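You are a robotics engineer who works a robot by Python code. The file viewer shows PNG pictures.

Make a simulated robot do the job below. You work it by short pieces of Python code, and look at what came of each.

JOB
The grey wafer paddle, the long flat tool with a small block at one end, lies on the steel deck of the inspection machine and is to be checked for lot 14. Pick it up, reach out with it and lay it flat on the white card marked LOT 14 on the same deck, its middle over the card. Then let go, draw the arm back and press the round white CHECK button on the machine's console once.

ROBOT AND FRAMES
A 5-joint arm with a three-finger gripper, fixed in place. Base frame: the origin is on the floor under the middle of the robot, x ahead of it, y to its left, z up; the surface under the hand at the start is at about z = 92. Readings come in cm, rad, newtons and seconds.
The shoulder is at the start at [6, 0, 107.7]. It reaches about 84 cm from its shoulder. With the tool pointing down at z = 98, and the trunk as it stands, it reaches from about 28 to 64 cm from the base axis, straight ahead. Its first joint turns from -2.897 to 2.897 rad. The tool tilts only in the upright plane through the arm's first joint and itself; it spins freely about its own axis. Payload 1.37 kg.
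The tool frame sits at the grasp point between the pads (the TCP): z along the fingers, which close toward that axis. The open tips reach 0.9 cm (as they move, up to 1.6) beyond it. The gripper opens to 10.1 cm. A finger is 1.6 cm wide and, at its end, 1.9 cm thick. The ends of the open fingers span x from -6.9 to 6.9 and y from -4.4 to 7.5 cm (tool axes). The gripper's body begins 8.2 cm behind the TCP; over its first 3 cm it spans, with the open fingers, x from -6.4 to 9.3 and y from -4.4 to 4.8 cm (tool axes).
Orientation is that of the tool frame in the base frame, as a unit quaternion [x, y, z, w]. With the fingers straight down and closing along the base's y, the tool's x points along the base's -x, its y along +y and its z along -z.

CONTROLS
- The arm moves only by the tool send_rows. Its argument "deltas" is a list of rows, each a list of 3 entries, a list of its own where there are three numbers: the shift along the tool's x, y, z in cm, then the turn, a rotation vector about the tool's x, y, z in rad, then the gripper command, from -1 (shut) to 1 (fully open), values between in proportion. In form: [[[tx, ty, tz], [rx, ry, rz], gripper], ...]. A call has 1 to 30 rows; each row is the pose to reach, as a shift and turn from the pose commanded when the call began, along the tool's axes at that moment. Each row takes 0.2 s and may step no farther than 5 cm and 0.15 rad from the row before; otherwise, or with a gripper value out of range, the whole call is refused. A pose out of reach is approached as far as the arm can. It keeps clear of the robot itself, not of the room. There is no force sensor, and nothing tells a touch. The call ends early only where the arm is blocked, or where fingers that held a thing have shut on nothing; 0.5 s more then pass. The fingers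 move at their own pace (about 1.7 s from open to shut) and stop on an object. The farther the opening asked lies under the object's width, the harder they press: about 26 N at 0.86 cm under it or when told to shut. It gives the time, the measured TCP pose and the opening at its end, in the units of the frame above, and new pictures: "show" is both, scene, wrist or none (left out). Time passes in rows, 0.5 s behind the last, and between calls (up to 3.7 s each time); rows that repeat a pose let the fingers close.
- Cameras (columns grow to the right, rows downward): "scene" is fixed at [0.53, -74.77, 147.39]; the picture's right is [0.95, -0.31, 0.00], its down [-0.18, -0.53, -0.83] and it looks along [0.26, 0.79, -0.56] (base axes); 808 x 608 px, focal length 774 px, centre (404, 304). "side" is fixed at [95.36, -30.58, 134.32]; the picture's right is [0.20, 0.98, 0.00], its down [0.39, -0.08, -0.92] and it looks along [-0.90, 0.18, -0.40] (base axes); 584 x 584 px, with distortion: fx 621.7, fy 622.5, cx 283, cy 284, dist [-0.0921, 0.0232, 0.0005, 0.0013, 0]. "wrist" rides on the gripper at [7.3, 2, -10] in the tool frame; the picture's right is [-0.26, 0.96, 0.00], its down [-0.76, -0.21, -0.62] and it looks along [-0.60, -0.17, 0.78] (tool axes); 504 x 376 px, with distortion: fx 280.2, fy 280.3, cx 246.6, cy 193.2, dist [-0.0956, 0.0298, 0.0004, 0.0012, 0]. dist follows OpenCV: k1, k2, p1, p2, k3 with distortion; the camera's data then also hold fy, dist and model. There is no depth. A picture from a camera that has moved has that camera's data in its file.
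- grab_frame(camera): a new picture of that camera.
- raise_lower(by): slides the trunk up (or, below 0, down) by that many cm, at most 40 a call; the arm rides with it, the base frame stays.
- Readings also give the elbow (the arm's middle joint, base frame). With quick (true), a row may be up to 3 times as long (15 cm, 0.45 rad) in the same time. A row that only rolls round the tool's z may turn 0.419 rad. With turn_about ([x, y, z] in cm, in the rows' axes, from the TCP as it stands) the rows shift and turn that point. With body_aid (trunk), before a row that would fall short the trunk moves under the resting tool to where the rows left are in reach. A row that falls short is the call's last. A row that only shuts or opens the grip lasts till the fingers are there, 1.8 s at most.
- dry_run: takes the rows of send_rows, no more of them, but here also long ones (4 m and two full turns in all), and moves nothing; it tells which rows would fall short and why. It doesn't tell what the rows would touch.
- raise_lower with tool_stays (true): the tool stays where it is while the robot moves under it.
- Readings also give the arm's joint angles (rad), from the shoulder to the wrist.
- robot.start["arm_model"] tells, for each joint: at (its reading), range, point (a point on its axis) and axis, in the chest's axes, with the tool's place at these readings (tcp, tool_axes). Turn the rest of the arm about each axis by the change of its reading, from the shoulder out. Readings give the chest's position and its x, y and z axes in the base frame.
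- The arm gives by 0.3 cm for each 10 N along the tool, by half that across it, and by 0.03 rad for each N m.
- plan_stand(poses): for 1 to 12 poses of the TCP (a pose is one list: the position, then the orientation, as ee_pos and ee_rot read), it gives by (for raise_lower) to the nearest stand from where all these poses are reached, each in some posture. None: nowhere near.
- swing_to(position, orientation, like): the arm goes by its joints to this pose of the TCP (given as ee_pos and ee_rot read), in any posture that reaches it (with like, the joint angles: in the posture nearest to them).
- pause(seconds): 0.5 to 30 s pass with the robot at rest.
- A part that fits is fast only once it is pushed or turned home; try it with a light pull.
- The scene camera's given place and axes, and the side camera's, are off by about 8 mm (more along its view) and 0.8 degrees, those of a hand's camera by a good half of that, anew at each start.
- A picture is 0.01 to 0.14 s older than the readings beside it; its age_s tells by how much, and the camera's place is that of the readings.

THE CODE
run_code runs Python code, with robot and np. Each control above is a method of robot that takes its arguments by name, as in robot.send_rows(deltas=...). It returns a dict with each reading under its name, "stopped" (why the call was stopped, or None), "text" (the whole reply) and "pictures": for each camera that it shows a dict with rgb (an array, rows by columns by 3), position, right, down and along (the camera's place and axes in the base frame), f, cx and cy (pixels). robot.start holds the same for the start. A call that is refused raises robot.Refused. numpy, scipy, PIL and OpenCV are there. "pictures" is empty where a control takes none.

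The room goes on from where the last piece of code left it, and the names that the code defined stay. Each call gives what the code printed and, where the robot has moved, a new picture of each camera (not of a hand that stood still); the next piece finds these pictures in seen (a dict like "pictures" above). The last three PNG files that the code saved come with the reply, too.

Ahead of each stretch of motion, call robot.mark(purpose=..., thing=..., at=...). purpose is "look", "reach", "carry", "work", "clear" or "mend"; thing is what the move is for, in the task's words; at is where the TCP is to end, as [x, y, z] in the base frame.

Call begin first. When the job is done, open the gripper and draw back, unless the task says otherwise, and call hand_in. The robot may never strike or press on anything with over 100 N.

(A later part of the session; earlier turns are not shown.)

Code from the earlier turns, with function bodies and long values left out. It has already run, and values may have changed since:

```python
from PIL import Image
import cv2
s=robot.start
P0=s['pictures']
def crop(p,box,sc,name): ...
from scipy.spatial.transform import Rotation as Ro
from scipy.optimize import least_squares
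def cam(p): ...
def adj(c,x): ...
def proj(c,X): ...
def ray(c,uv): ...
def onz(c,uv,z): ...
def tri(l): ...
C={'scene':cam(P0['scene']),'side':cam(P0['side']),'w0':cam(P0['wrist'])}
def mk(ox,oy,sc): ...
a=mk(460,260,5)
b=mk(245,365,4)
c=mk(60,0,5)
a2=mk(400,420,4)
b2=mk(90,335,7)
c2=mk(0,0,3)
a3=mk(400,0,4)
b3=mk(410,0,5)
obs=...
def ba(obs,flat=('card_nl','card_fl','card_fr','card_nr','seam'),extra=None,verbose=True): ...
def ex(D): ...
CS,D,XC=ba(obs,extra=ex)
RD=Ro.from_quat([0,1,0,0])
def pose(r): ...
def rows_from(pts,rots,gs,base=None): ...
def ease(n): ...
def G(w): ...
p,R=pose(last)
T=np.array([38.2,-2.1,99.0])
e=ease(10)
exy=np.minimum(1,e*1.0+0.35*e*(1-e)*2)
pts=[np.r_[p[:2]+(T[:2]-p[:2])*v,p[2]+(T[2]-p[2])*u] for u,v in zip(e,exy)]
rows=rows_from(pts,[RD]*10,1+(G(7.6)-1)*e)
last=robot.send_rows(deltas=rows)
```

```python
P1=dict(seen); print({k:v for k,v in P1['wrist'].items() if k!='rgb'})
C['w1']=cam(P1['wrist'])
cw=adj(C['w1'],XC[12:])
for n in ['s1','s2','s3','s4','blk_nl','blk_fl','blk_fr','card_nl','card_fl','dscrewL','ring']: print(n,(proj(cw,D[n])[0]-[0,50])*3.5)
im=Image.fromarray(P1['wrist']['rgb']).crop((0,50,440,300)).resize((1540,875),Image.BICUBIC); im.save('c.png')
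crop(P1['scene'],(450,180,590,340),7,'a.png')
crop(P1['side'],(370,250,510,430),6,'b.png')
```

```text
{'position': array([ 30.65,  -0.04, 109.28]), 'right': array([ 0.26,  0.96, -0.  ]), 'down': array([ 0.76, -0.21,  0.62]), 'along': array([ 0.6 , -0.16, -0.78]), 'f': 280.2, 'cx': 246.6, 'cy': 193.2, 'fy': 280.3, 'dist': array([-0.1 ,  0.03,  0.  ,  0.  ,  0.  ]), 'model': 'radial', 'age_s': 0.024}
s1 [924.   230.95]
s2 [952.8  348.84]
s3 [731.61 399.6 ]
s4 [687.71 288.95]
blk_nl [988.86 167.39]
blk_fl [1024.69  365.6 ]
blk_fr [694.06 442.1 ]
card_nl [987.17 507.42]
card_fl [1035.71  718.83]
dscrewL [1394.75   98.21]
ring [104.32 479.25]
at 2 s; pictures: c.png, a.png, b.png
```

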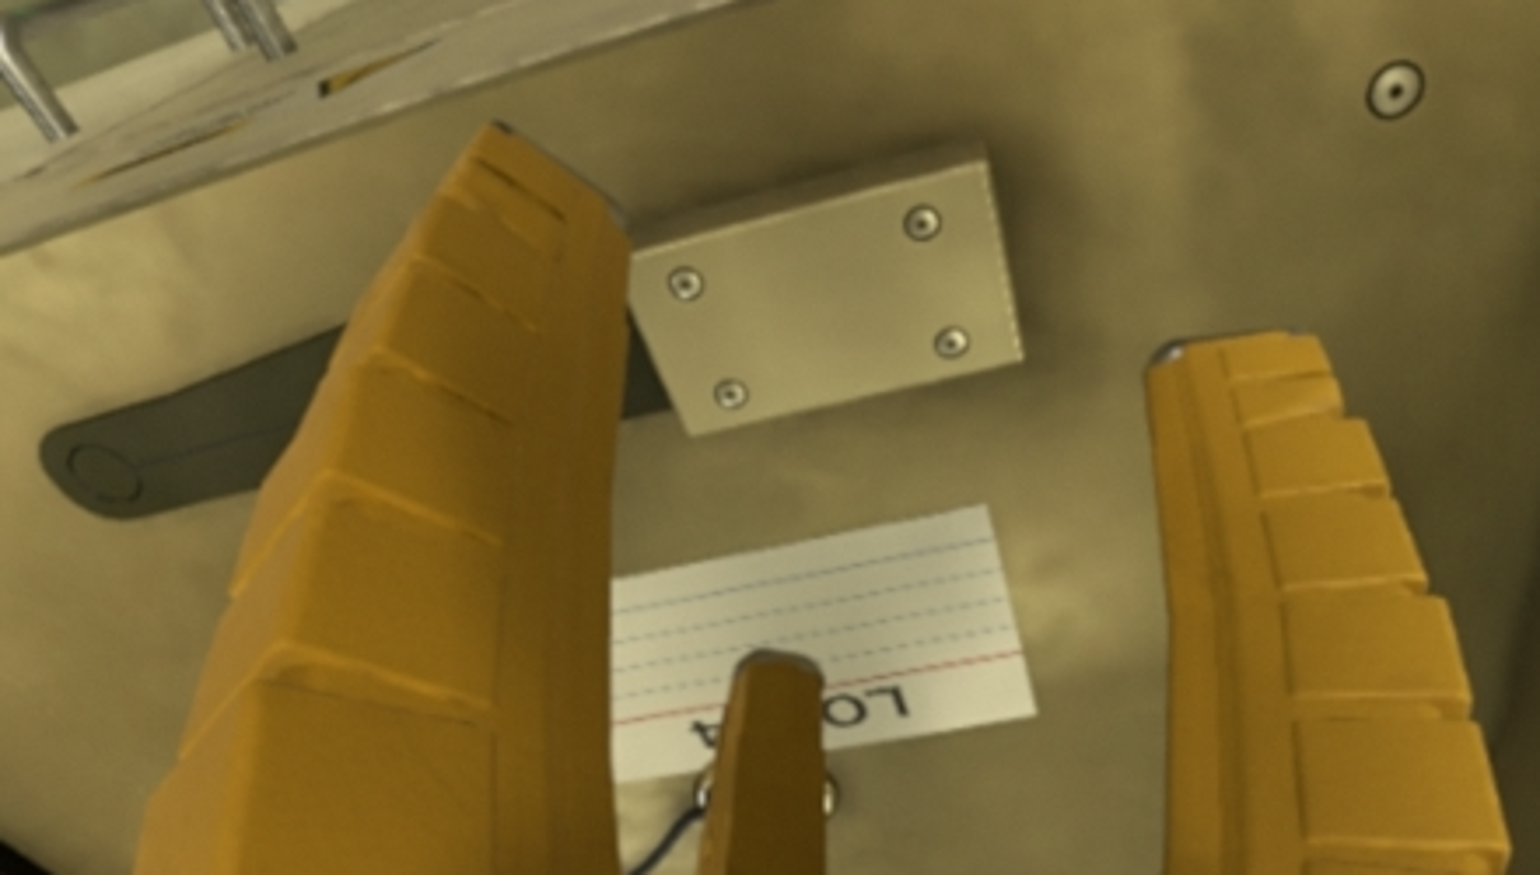

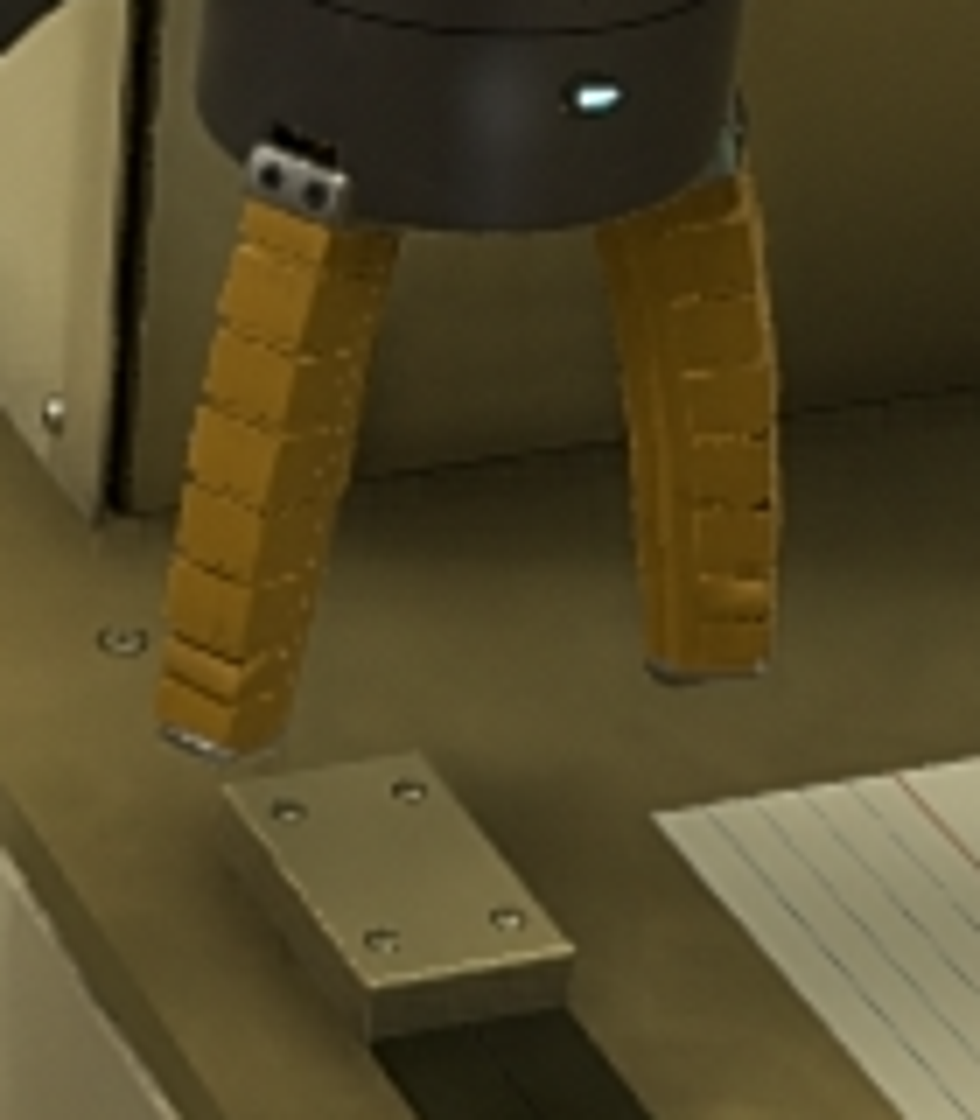

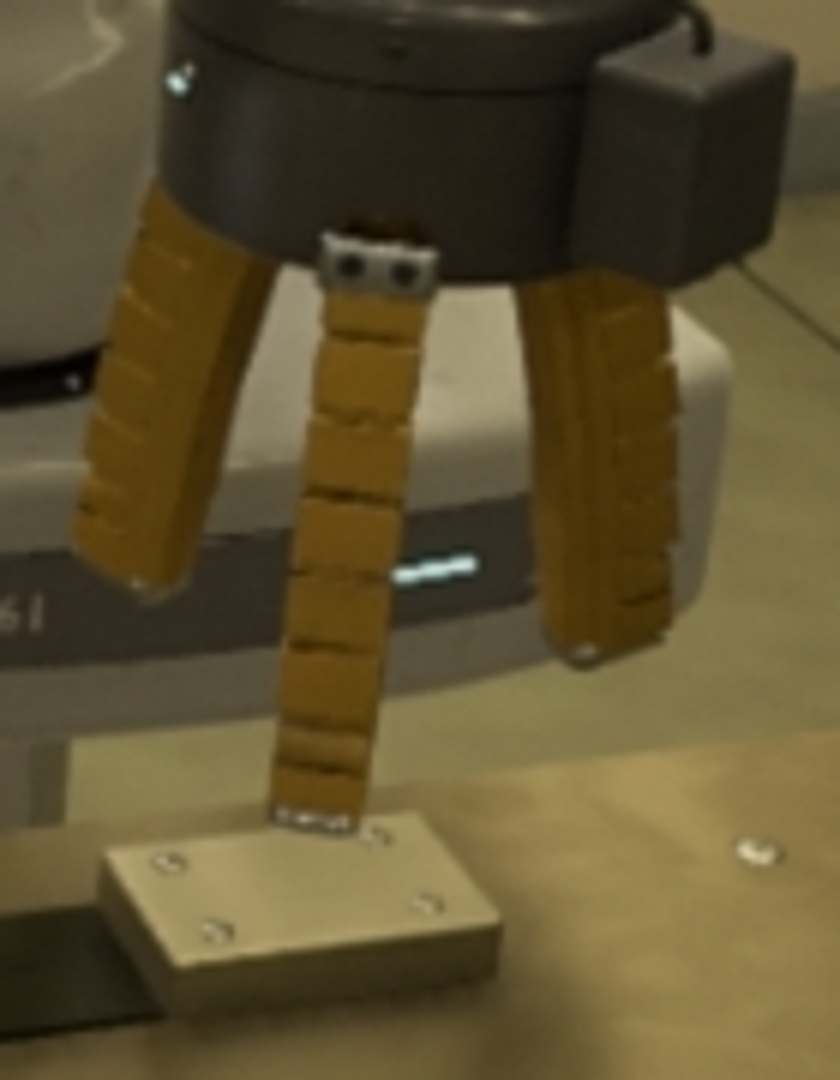

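```python
w=mk(0,50,3.5);a4=mk(450,180,7);b4=mk(370,250,6)
for n,uv in dict(s1=(922,222),s2=(951,342),s3=(730,394),s4=(685,284),blk_nl=(987,161),blk_fl=(1024,359),blk_fr=(692,436),card_nl=(987,504),card_fl=(1037,714),dscrewL=(1395,90),ring=(105,474)).items(): obs[n]['w1']=w(*uv)
obs['led']={'scene':a4(597,97),'side':b4(180,79)}
obs['f3']={'scene':a4(222,742),'side':b4(135,585)}
obs['f4']={'scene':a4(703,668),'side':b4(318,812)}
def ex2(D):
    m=(D['f3']+D['f4'])/2
    return ex(D)+[(m[0]-37.99)/.15,(D['f3'][2]-D['f4'][2])/.2, ((m[1]+1.97)+np.linalg.norm(D['f3']-D['f4'])/2*np.tan(np.pi/6))/.2]
CS,D,XC=ba(obs,extra=ex2)
print('LED at start predicted',proj(CS['side'],D['led']+np.array([41.03,2.43,122.04])-[37.99,-1.97,99.18]),b3(342,140))
```

```text
cost 19.1209341310033
[[ 0.27  0.08 -0.42  0.03 -0.04 -0.63]
 [-0.51  0.42  1.32  0.56  0.41  0.26]
 [ 0.16 -0.16 -0.4   0.33 -0.03 -0.01]]
card_nl [44.26 -0.72 92.07] raw [44.57 -0.74 91.88] sd [0.14 0.15 0.22] res [0.14 0.27 0.45 0.24]
card_fl [51.88 -0.78 92.07] raw [52.24 -0.78 91.9 ] sd [0.15 0.16 0.22] res [0.27 0.39 0.31 0.37]
card_fr [ 51.8  -13.48  92.08] raw [ 52.09 -13.39  91.76] sd [0.15 0.16 0.22] res [0.23 0.21 0.32]
card_nr [ 44.19 -13.46  92.07] raw [ 44.43 -13.39  91.78] sd [0.14 0.15 0.22] res [0.24 0.14 0.19]
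blk_nl [36.12  0.74 93.38] raw [36.42  0.7  93.21] sd [0.14 0.15 0.22] res [0.27 0.19 0.15 0.09]
blk_fl [40.02  0.68 93.36] raw [40.33  0.65 93.2 ] sd [0.14 0.15 0.22] res [0.14 0.12 0.17 0.05]
blk_fr [40.03 -5.98 93.36] raw [40.3  -6.01 93.21] sd [0.14 0.15 0.22] res [0.22 0.24 0.1  0.12]
blk_nr [36.07 -6.   93.42] raw [36.31 -5.94 93.18] sd [0.14 0.15 0.22] res [0.2  0.05 0.2 ]
s1 [36.86 -0.54 93.47] raw [37.17 -0.59 93.31] sd [0.14 0.15 0.22] res [0.18 0.31 0.2  0.19]
s2 [39.26 -0.56 93.46] raw [39.56 -0.59 93.3 ] sd [0.14 0.15 0.22] res [0.02 0.13 0.05 0.09]
s3 [39.24 -4.88 93.46] raw [39.52 -4.92 93.31] sd [0.14 0.15 0.22] res [0.1  0.09 0.01 0.06]
s4 [36.84 -4.87 93.47] raw [37.12 -4.9  93.32] sd [0.14 0.15 0.22] res [0.28 0.05 0.29 0.19]
dscrewL [37.11  7.98 92.04] raw [37.46  7.96 91.83] sd [0.14 0.16 0.22] res [0.15 0.29 0.2  0.15]
dscrewA [ 39.88 -27.44  92.04] raw [ 40.08 -27.46  91.71] sd [0.15 0.16 0.22] res [0.05 0.07 0.08]
dscrewB [ 39.87 -29.43  92.04] raw [ 40.05 -29.46  91.69] sd [0.15 0.16 0.22] res [0.13 0.05 0.19]
seam [ 32.92 -28.39  92.07] raw [ 33.1  -28.44  91.76] sd [0.15 0.16 0.22] res [0.21 0.37 0.25]
ring [ 37.94 -19.95  92.34] raw [ 38.06 -19.88  92.07] sd [0.14 0.16 0.22] res [0.16 0.26 0.11]
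grom [53.37 -9.05 92.19] raw [53.66 -8.91 91.86] sd [0.15 0.16 0.22] res [0.35 0.15 0.44]
btn [ 21.04 -34.89  91.75] raw [ 20.87 -34.91  91.28] sd [0.17 0.18 0.24] res [0.15 0.23]
scr1 [ 25.48 -35.25  90.72] raw [ 25.31 -35.25  90.19] sd [0.17 0.18 0.23] res [0.09 0.13]
scr2 [ 29.98 -35.29  90.73] raw [ 29.82 -35.27  90.15] sd [0.17 0.18 0.23] res [0.01 0.01]
scr3 [ 24.83 -34.53  90.7 ] raw [ 24.66 -34.53  90.17] sd [0.17 0.18 0.23] res [0.12 0.17]
f1 [ 35.14  -0.79 121.48] raw [ 35.2   -0.57 121.42] sd [0.18 0.19 0.22] res [1.5  1.27]
f2 [ 47.    -0.96 121.5 ] raw [ 47.15  -0.65 121.4 ] sd [0.18 0.19 0.22] res [1.21 1.3 ]
led [ 38.21  -6.54 110.39] raw [ 38.17  -6.27 110.16] sd [0.13 0.15 0.21] res [0.32 0.3 ]
f3 [33.57 -4.58 97.96] raw [33.57 -4.24 97.55] sd [0.17 0.19 0.26] res [0.7  1.13]
f4 [42.5  -4.68 98.  ] raw [42.53 -4.26 97.56] sd [0.17 0.19 0.25] res [0.56 0.48]
LED at start predicted [[476.72  28.78]] (478.4, 28.0)
at 2 s; pictures: none, as the robot has not moved
```

```python
cmd=(np.array([38.2,-2.1,99.0]),RD)
def go(pts,rots,gs,**k):
    global cmd,last
    rows=rows_from(pts,rots,gs,base=cmd)
    last=robot.send_rows(deltas=rows,**k); cmd=(np.array(pts[-1],float),rots[-1])
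    print({k:last[k] for k in ('stopped','t','ee_pos','ee_rot','grip_width')}); return last
T=np.array([38.2,-2.0,93.72])
robot.mark(purpose='reach',thing='grey wafer paddle',at=[38.1,-1.9,93.8])
pts=[cmd[0]+(T-cmd[0])*u for u in ease(5)]
go(pts,[RD]*5,[G(7.6)]*3+[G(7.2),G(6.8)])
if last['stopped'] is None and abs(last['ee_pos'][2]-93.8)<0.2 and abs(last['ee_pos'][0]-38.06)<0.3:
    go([T]*2,[RD]*2,[G(3.4)]*2)
```

```text
{'stopped': None, 't': 3.8, 'ee_pos': [37.99, -2.07, 93.77], 'ee_rot': [-0.001, 1.0, 0.0, -0.002], 'grip_width': 6.63}
{'stopped': None, 't': 5.2, 'ee_pos': [37.98, -1.96, 94.05], 'ee_rot': [-0.001, 1.0, 0.0, -0.001], 'grip_width': 4.08}
at 5 s; pictures: scene, wrist, side
```

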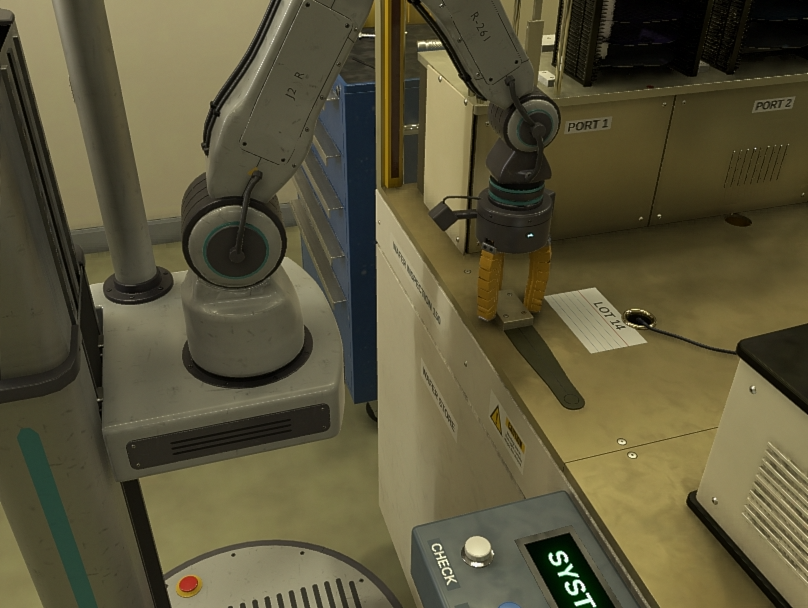

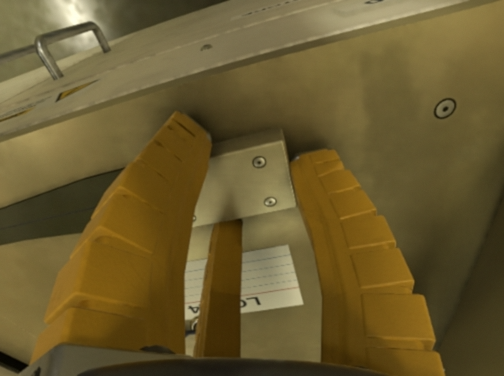

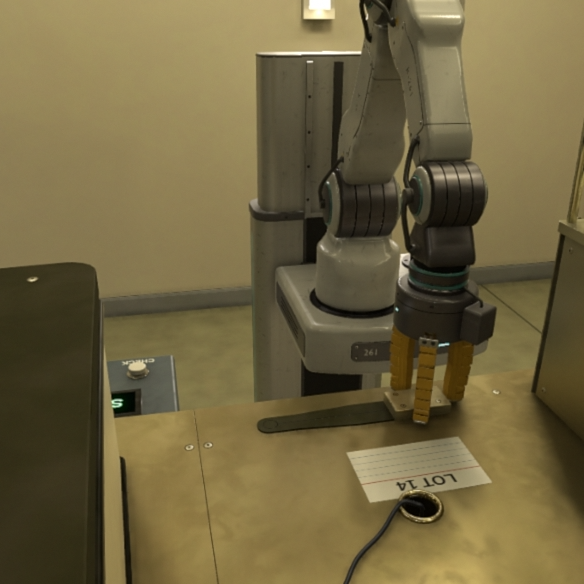

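```python
P2=dict(seen)
crop(P2['scene'],(455,240,595,420),6,'a.png')
crop(P2['side'],(350,330,500,450),7,'b.png')
crop(P2['wrist'],(140,80,380,280),5,'c.png')
r=robot.grab_frame(camera='wrist'); print(r['text'])
```

```text
taken
at 5 s; pictures: a.png, b.png, c.png
```

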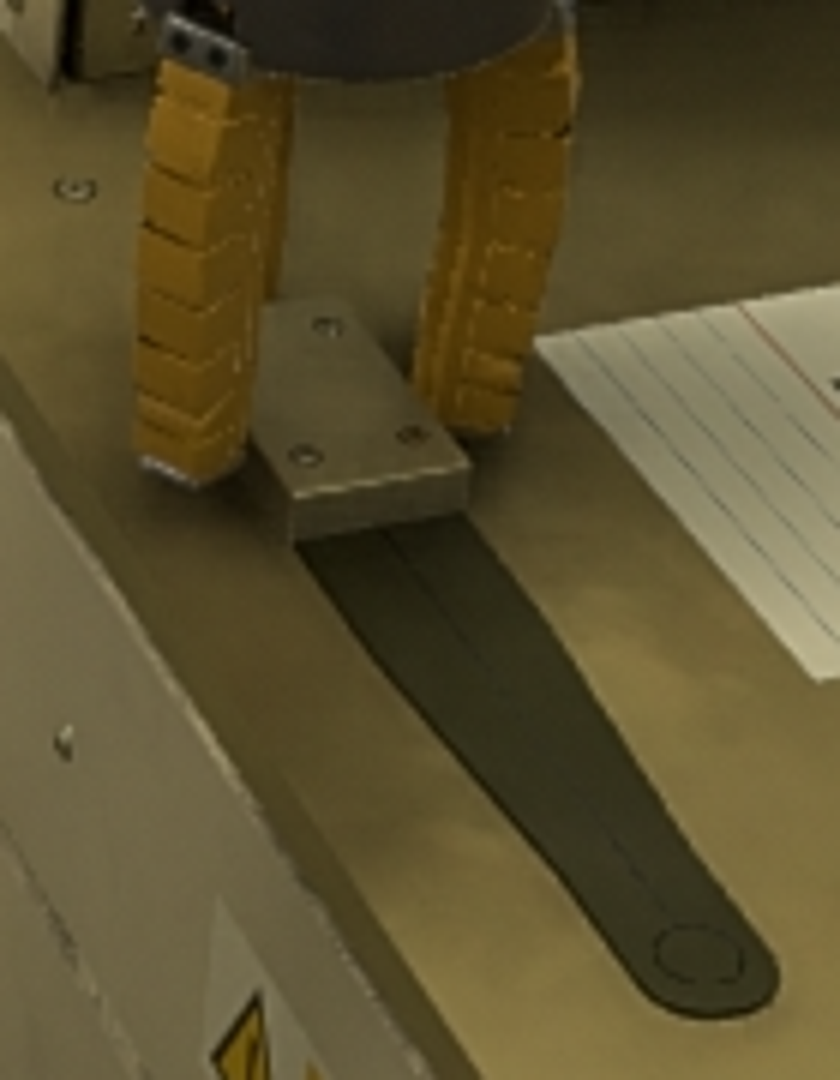

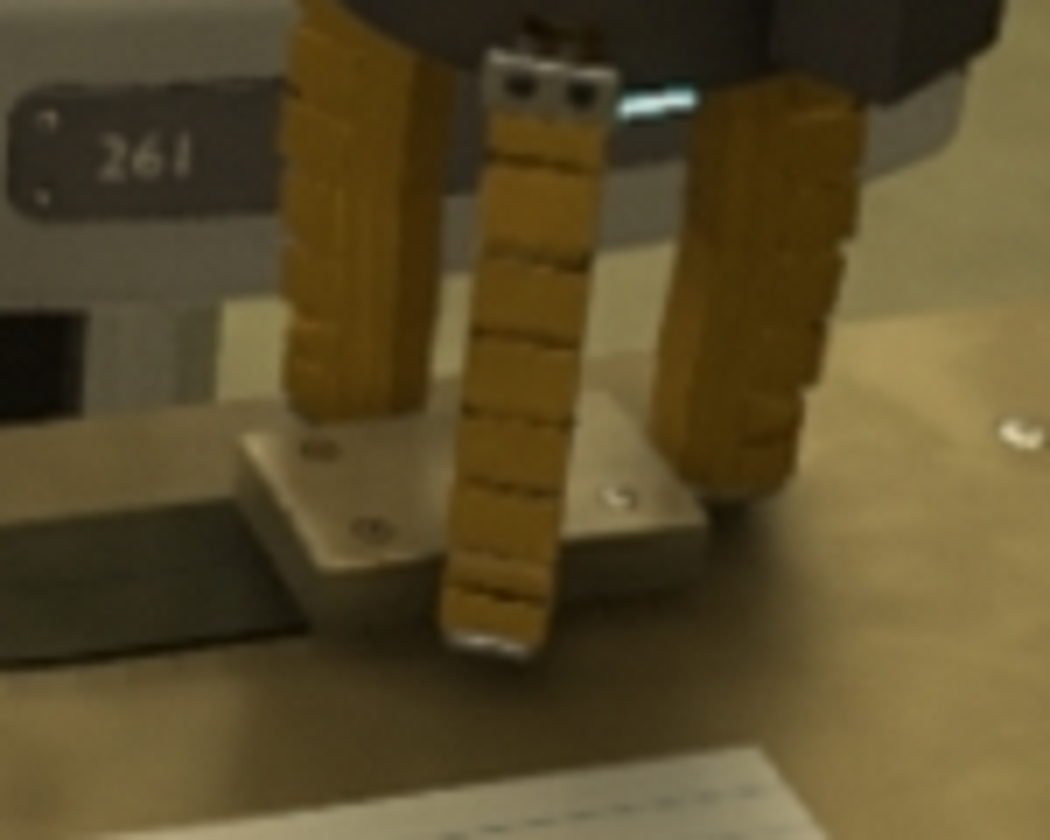

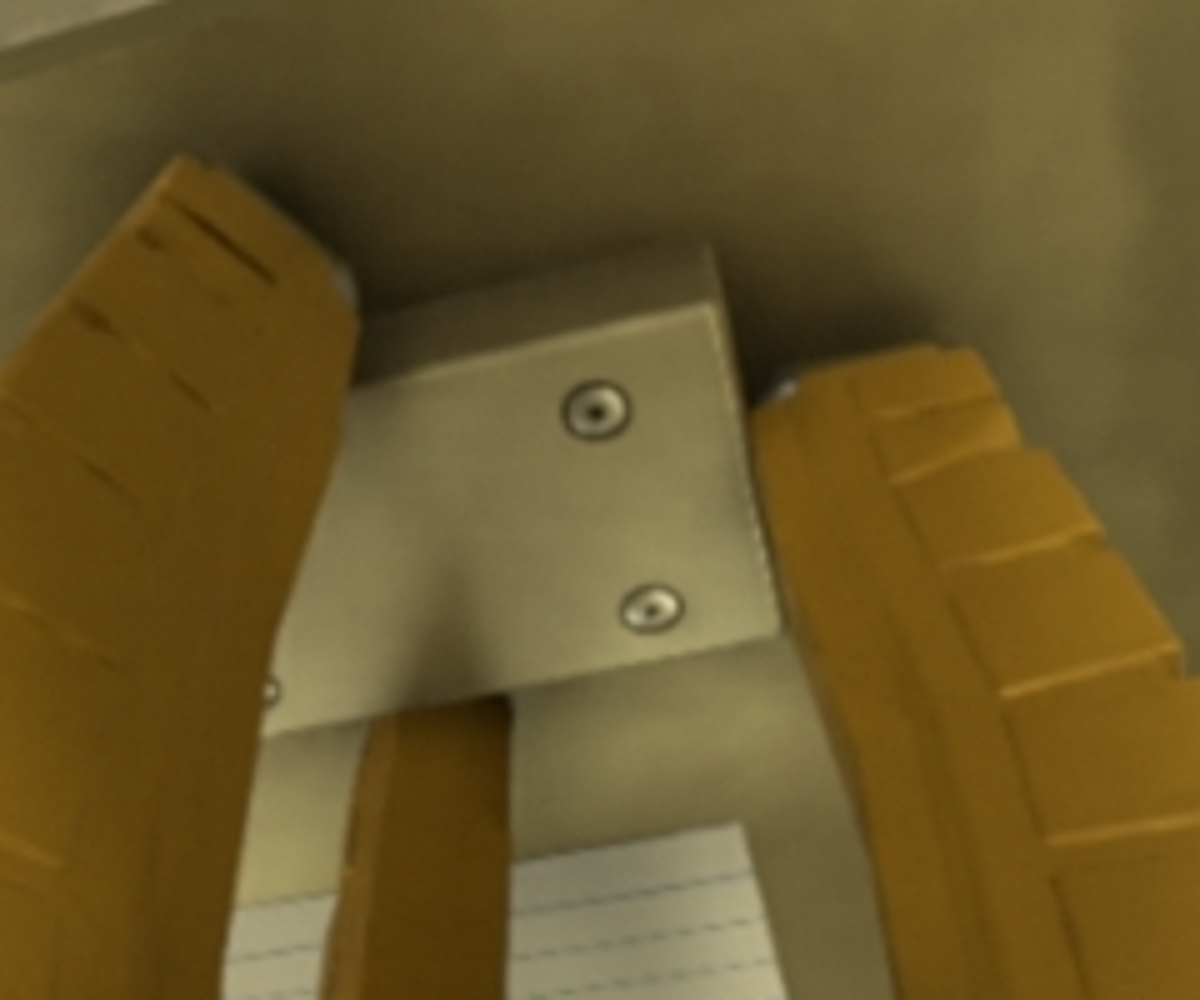

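```python
robot.mark(purpose='carry',thing='grey wafer paddle',at=[48.0,1.25,94.05])
p0=cmd[0].copy(); T=np.array([48.05,1.25,96.3])
def bez(P,u):
    P=[np.array(q,float) for q in P]
    while len(P)>1: P=[P[i]*(1-u)+P[i+1]*u for i in range(len(P)-1)]
    return P[0]
pts=[bez([p0,p0+[0,0,6],T+[-1,-0.3,3.2],T],u) for u in ease(11)]
print(np.array(pts))
go(pts,[RD]*11,[G(2.9)]*11)
```

```text
[[38.21 -2.   94.13]
 [38.39 -1.94 95.15]
 [38.98 -1.74 96.4 ]
 [40.14 -1.35 97.53]
 [41.81 -0.8  98.27]
 [43.71 -0.17 98.52]
 [45.47  0.41 98.29]
 [46.82  0.85 97.73]
 [47.62  1.11 97.07]
 [47.97  1.22 96.52]
 [48.05  1.25 96.3 ]]
{'stopped': None, 't': 8.2, 'ee_pos': [47.82, 1.3, 96.43], 'ee_rot': [-0.001, 1.0, 0.0, -0.002], 'grip_width': 4.04}
at 8 s; pictures: scene, wrist, side
```

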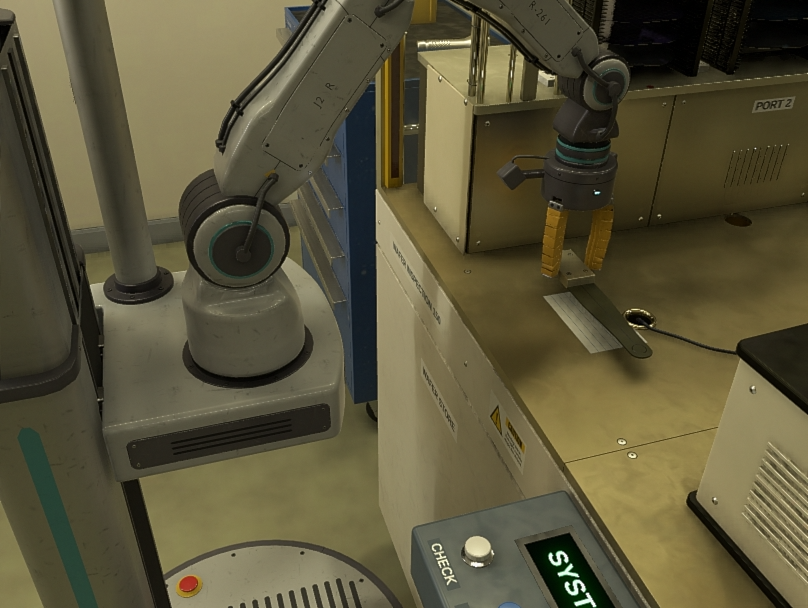

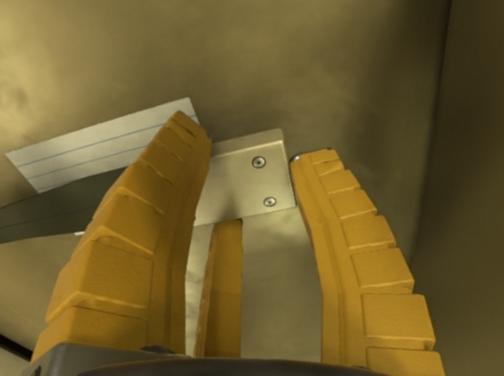

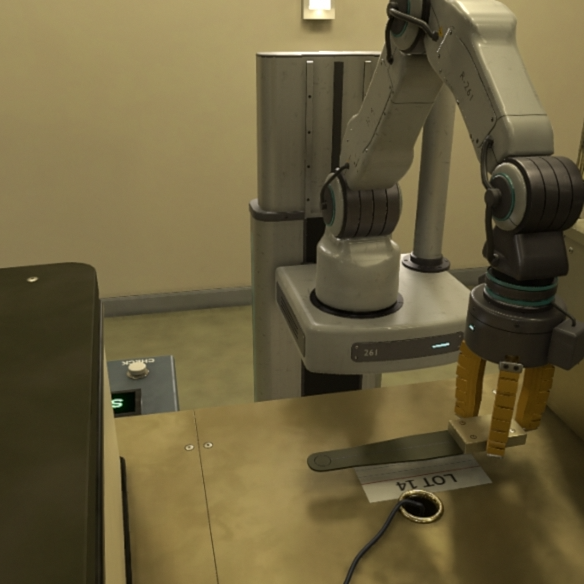

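```python
print('ring',tri([(CS['scene'],(639.5,348)),(CS['side'],(321,461))]))
T=np.array([48.22,1.25,93.96]); p0=cmd[0].copy()
robot.mark(purpose='carry',thing='grey wafer paddle',at=[48.0,1.3,94.05])
go([p0+(T-p0)*u for u in ease(5)],[RD]*5,[G(2.9)]*5)
if last['stopped'] is None and last['ee_pos'][2]<94.2:
    robot.mark(purpose='clear',thing='grey wafer paddle',at=[48.0,1.3,94.05])
    go([T],[RD],[G(6.8)])
```

```text
ring [ 47.91 -17.19  94.65]
{'stopped': None, 't': 9.5, 'ee_pos': [48.19, 1.11, 94.04], 'ee_rot': [-0.001, 1.0, 0.0, -0.001], 'grip_width': 4.04}
{'stopped': None, 't': 10.5, 'ee_pos': [48.07, 1.13, 94.07], 'ee_rot': [-0.001, 1.0, 0.0, -0.001], 'grip_width': 6.64}
at 11 s; pictures: scene, wrist, side
```

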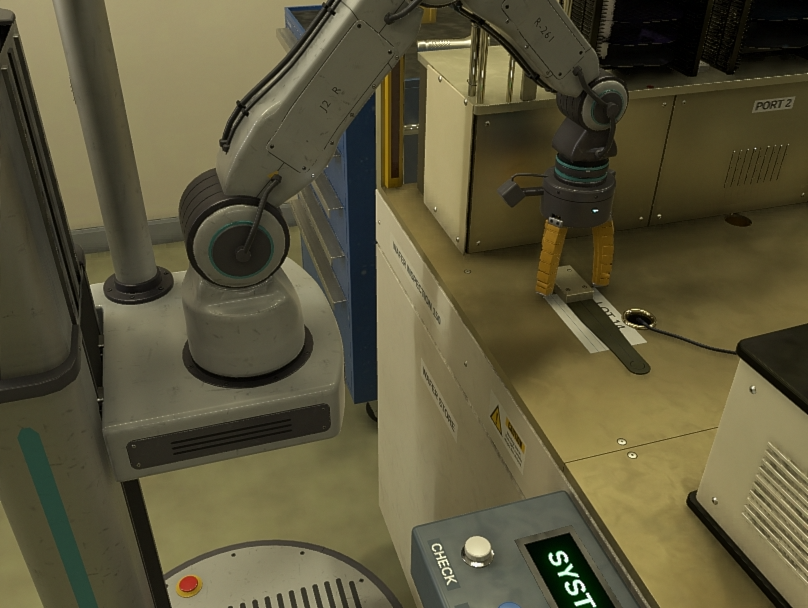

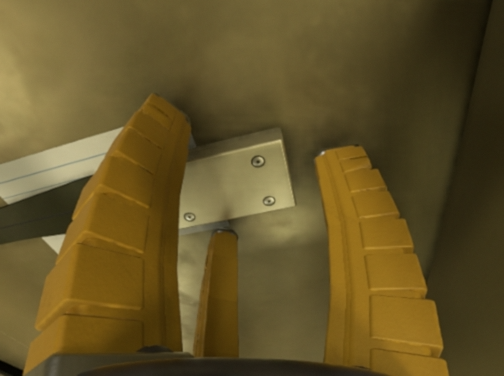

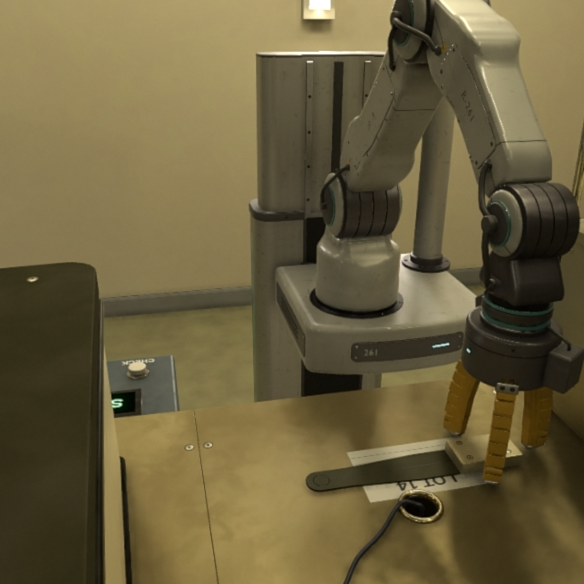

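```python
print('box corner',onz(CS['scene'],(688,502),92.05))
p0=cmd[0].copy(); T=np.array([21.15,-34.95,97.3])
n=18; us=np.linspace(0,1,400)
cur=np.array([bez([p0,p0+[0,0,9],p0+[0,0,15],T+[4,5,9],T+[0,0,7],T],u) for u in us])
L=np.r_[0,np.cumsum(np.linalg.norm(np.diff(cur,axis=0),axis=1))]
e=ease(n); pts=[np.array([np.interp(x*L[-1],L,cur[:,i]) for i in range(3)]) for x in e]
yaw=-np.pi/3*np.clip((e-0.1)/0.9,0,1)
rots=[Ro.from_rotvec([0,0,y])*RD for y in yaw]
gs=G(6.8)+(-1-G(6.8))*np.clip((np.arange(n)-5)/7,0,1)
print(np.c_[np.array(pts),yaw,gs], np.linalg.norm(np.diff(pts,axis=0),axis=1).max())
d=robot.dry_run(deltas=rows_from(pts,rots,gs,base=cmd))['text']; print(d)
if 'every row' in d:
    robot.mark(purpose='reach',thing='round white CHECK button',at=[21.05,-34.9,97.3])
    go(pts,rots,gs)
```

```text
box corner [ 41.58 -36.33  92.05]
[[ 48.22   1.25  94.45  -0.     0.35]
 [ 48.2    1.23  95.86  -0.     0.35]
 [ 48.03   1.    98.04  -0.     0.35]
 [ 47.3    0.01 100.62  -0.03   0.35]
 [ 45.71  -2.14 102.77  -0.1    0.35]
 [ 43.54  -5.06 104.18  -0.19   0.35]
 [ 41.06  -8.4  105.03  -0.27   0.15]
 [ 38.4  -11.97 105.49  -0.37  -0.04]
 [ 35.66 -15.65 105.63  -0.47  -0.23]
 [ 32.92 -19.33 105.52  -0.56  -0.42]
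 [ 30.25 -22.91 105.17  -0.66  -0.62]
 [ 27.72 -26.27 104.59  -0.75  -0.81]
 [ 25.43 -29.32 103.75  -0.83  -1.  ]
 [ 23.47 -31.92 102.59  -0.9   -1.  ]
 [ 22.02 -33.82 101.01  -0.96  -1.  ]
 [ 21.31 -34.74  99.17  -1.01  -1.  ]
 [ 21.16 -34.94  97.79  -1.04  -1.  ]
 [ 21.15 -34.95  97.3   -1.05  -1.  ]] 4.590579906746265
every row is in reach
{'stopped': None, 't': 15.2, 'ee_pos': [20.97, -35.19, 97.36], 'ee_rot': [0.498, 0.867, 0.002, -0.001], 'grip_width': 0.0}
at 15 s; pictures: scene, wrist, side
```

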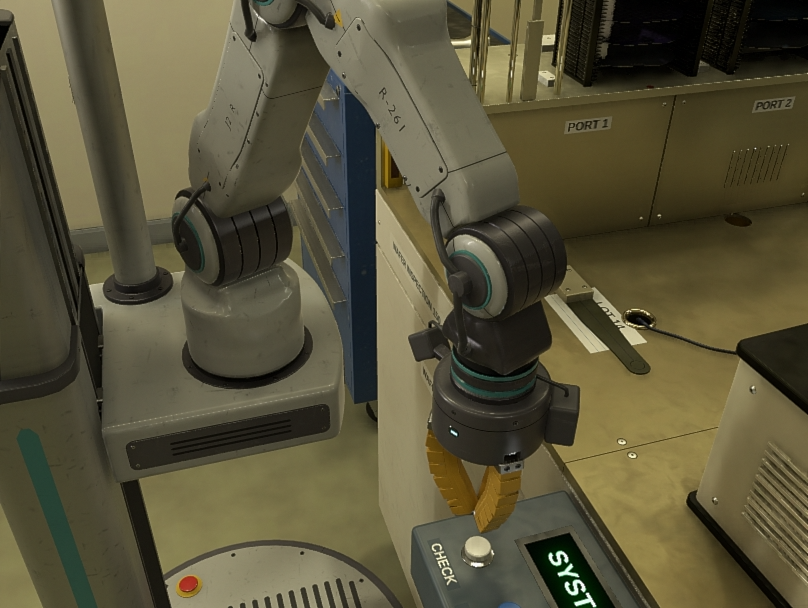

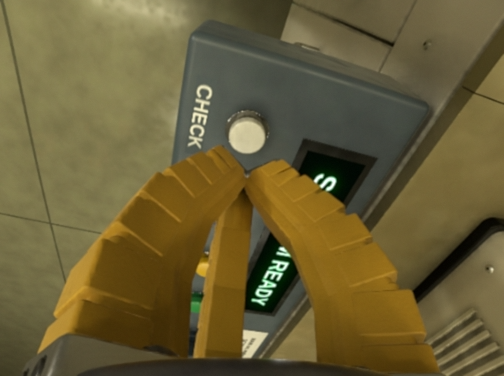

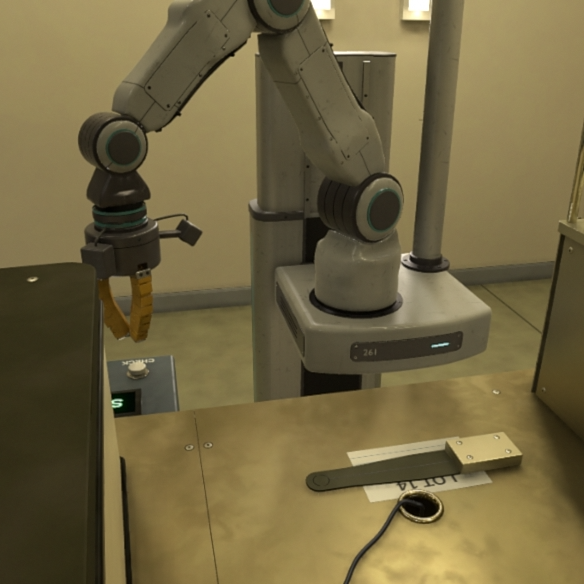

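```python
P3=dict(seen); print(P3['wrist']['position'])
crop(P3['scene'],(430,460,550,590),8,'a.png')
crop(P3['side'],(95,290,185,395),10,'b.png')
crop(P3['wrist'],(180,80,380,230),6,'c.png')
for nm,u1,u2 in [('ring',(637.5,365.5),(320,481)),('blk_fr',(592.5,291),(462,463))]: print(nm,tri([(CS['scene'],u1),(CS['side'],u2)]))
e1=onz(CS['side'],(306.5,482),92.35); e2=(onz(CS['side'],(505,432),93.4)+onz(CS['side'],(523,454),93.4))/2
print(e1,e2,(e1+e2)/2, np.mean([D[k] for k in D if k.startswith('card')],axis=0))
```

```text
[ 19.08 -27.86 107.39]
ring [ 48.02 -17.3   92.26]
blk_fr [49.89 -3.25 93.38]
[ 48.03 -18.69  92.35] [48.21  3.5  93.4 ] [48.12 -7.6  92.88] [48.03 -7.11 92.07]
at 15 s; pictures: a.png, b.png, c.png
```

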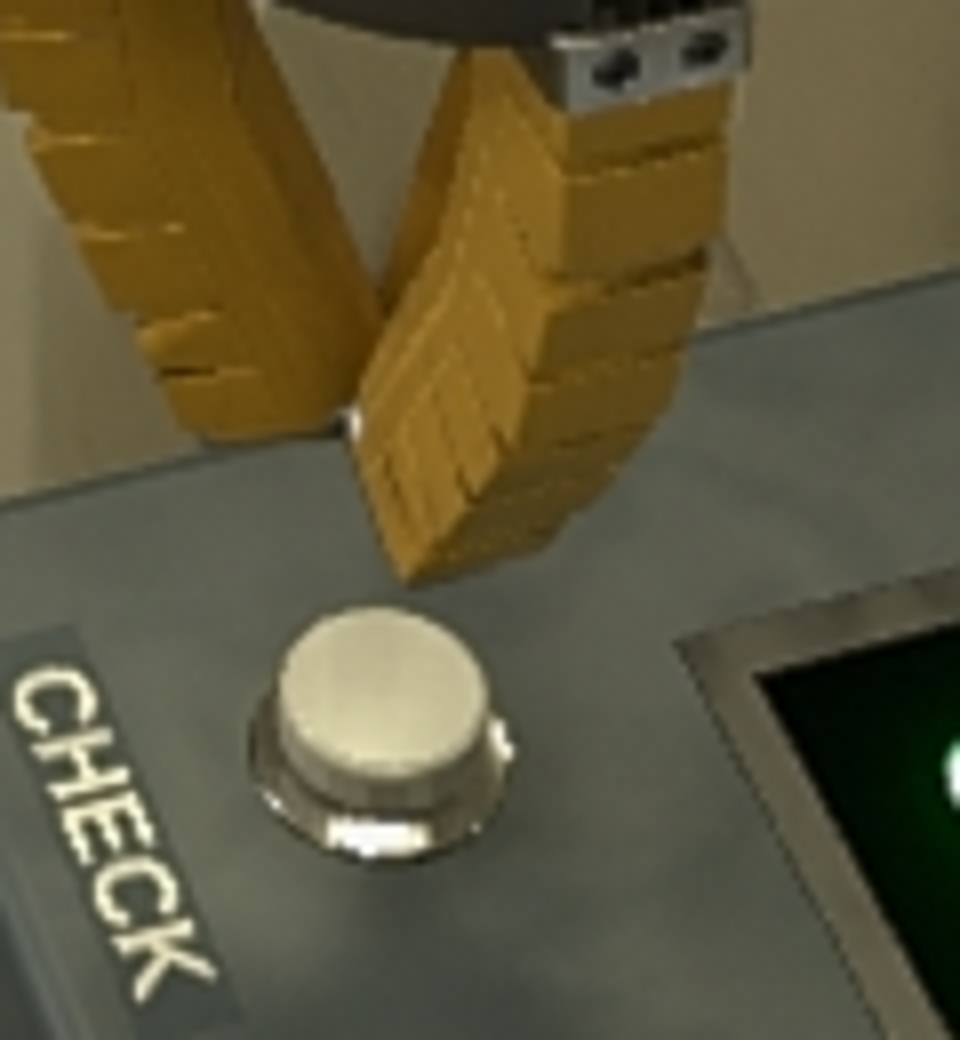

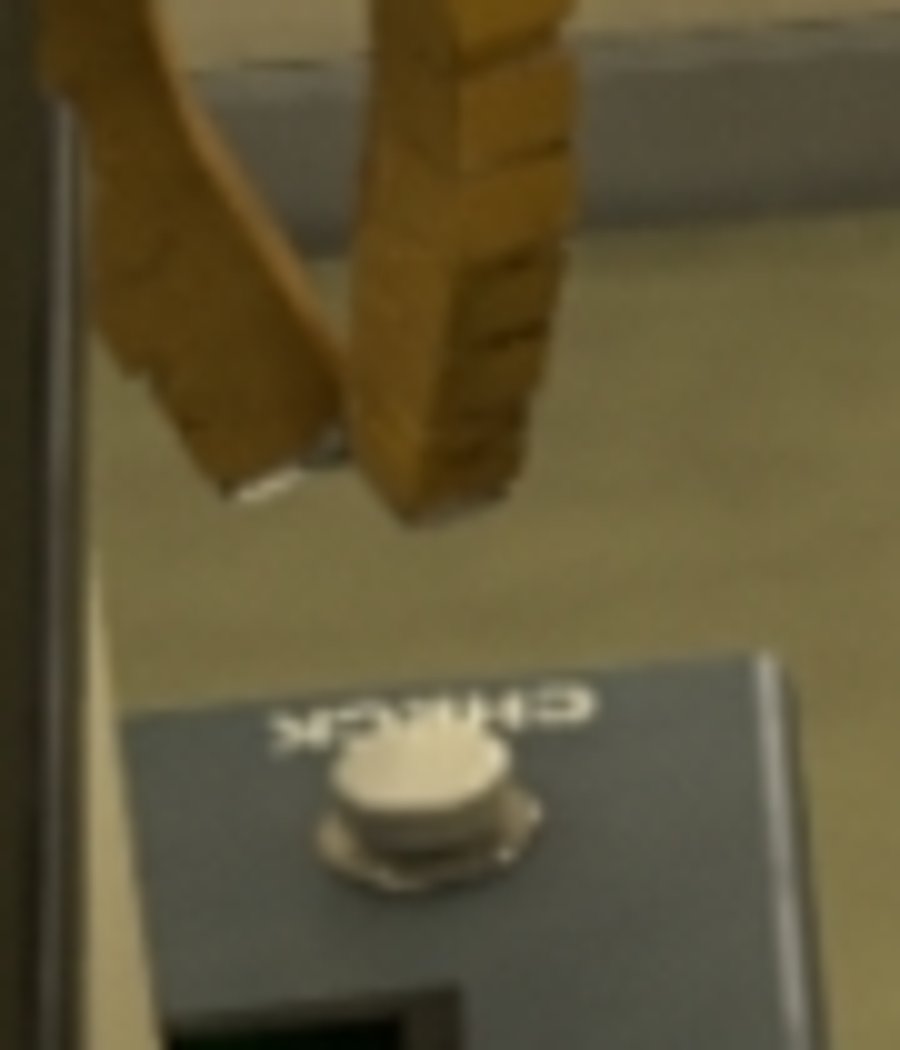

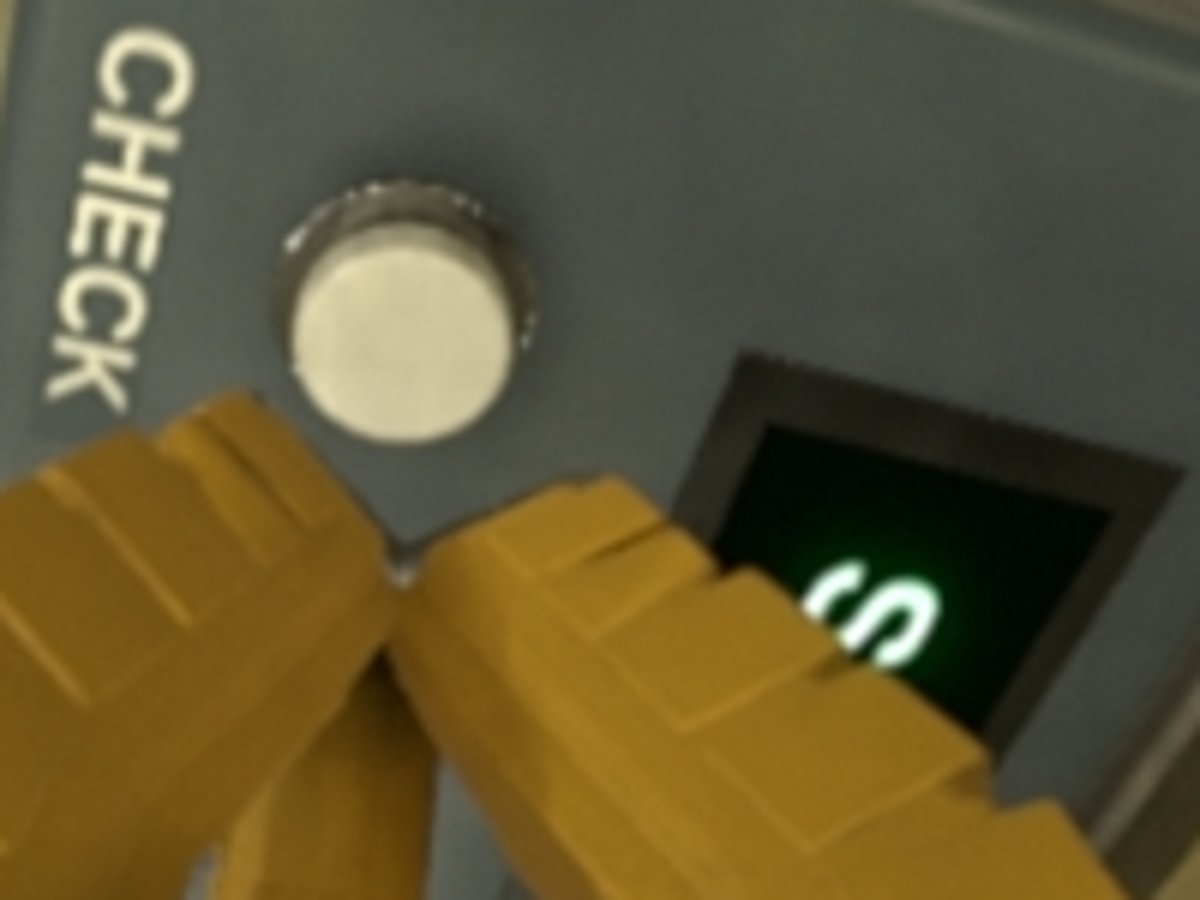

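```python
C['w3']=cam(P3['wrist']); w3=mk(180,80,6); a5=mk(430,460,8); b5=mk(95,290,10)
for n,uv in dict(btn=(403,344),scr1=(768,426),scr2=(1113,513),scr3=(742,351)).items(): obs[n]['w3']=w3(*uv)
CS,D,XC=ba(obs,extra=ex2,verbose=False)
print({k:D[k] for k in('btn','scr1','scr3','card_nl')})
tcp=np.array([20.97,-35.19,97.36])
def rel(X): 
    d=X-tcp; return d, 'r %.2f ang %.0f'%(np.hypot(*d[:2]),np.degrees(np.arctan2(d[1],d[0])))
def onx(c,uv,x):
    v=ray(c,uv); return c['t']+v*(x-c['t'][0])/v[0]
print('outer corner +x of -y finger',rel(tri([(CS['scene'],a5(548,547)),(CS['side'],b5(226,495))])))
print('outer corner -x',rel(onx(CS['scene'],a5(408,588),20.97-0.75)))
for uv in [(226,495),(250,503),(300,478),(335,425)]: print(uv,rel(onx(CS['side'],b5(*uv),20.97+0.7)))
print('btn dia',np.linalg.norm(onz(CS['w3'],w3(293,344),D['btn'][2])-onz(CS['w3'],w3(513,344),D['btn'][2])))
print('bezel dia',np.linalg.norm(onz(CS['w3'],w3(275,300),90.8)-onz(CS['w3'],w3(535,300),90.8)))
for dz in (0,0.5,1,1.5): print(dz,(proj(CS['scene'],tcp-[0,0,dz])[0]-[430,460])*8,(proj(CS['side'],tcp-[0,0,dz])[0]-[95,290])*10,(proj(CS['w3'],tcp-[0,0,dz])[0]-[180,80])*6)
```

```text
{'btn': array([ 21.02, -35.14,  91.78]), 'scr1': array([ 25.45, -35.51,  90.77]), 'scr3': array([ 24.82, -34.75,  90.71]), 'card_nl': array([44.18, -0.87, 92.07])}
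outer corner +x of -y finger (array([ 0.69, -2.03, -1.03]), 'r 2.15 ang -71')
outer corner -x (array([-0.75, -1.85, -1.41]), 'r 2.00 ang -112')
(226, 495) (array([ 0.7 , -2.  , -0.99]), 'r 2.12 ang -71')
(250, 503) (array([ 0.7 , -1.71, -1.14]), 'r 1.85 ang -68')
(300, 478) (array([ 0.7 , -1.05, -0.85]), 'r 1.26 ang -56')
(335, 425) (array([ 0.7 , -0.54, -0.15]), 'r 0.88 ang -38')
btn dia 2.2856490674846595
bezel dia 2.8207213184038924
0 [415.34 346.7 ] [377.29 386.39] [395.99 676.65]
0.5 [412.27 379.11] [381.11 421.11] [396.11 638.16]
1 [409.22 411.24] [384.92 455.67] [396.23 601.88]
1.5 [406.19 443.1 ] [388.73 490.04] [396.35 567.63]
at 15 s; pictures: none, as the robot has not moved
```

```python
robot.mark(purpose='work',thing='round white CHECK button',at=[21.0,-35.1,92.05])
zs=[96.8,95.7,94.4,93.4,92.8,92.4,92.1,91.95]
R=cmd[1]
go([np.array([21.18,-34.95,z]) for z in zs],[R]*len(zs),[-1]*len(zs))
for nm,box,sc,fn in [('scene',(430,480,630,608),6,'a.png'),('side',(95,320,185,425),10,'b.png')]:
    crop(robot.grab_frame(camera=nm)['pictures'][nm],box,sc,fn)
```

```text
{'stopped': None, 't': 17.1, 'ee_pos': [21.05, -34.98, 92.47], 'ee_rot': [0.498, 0.867, 0.001, -0.001], 'grip_width': 0.0}
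at 17 s; pictures: scene, wrist, side, a.png, b.png
```

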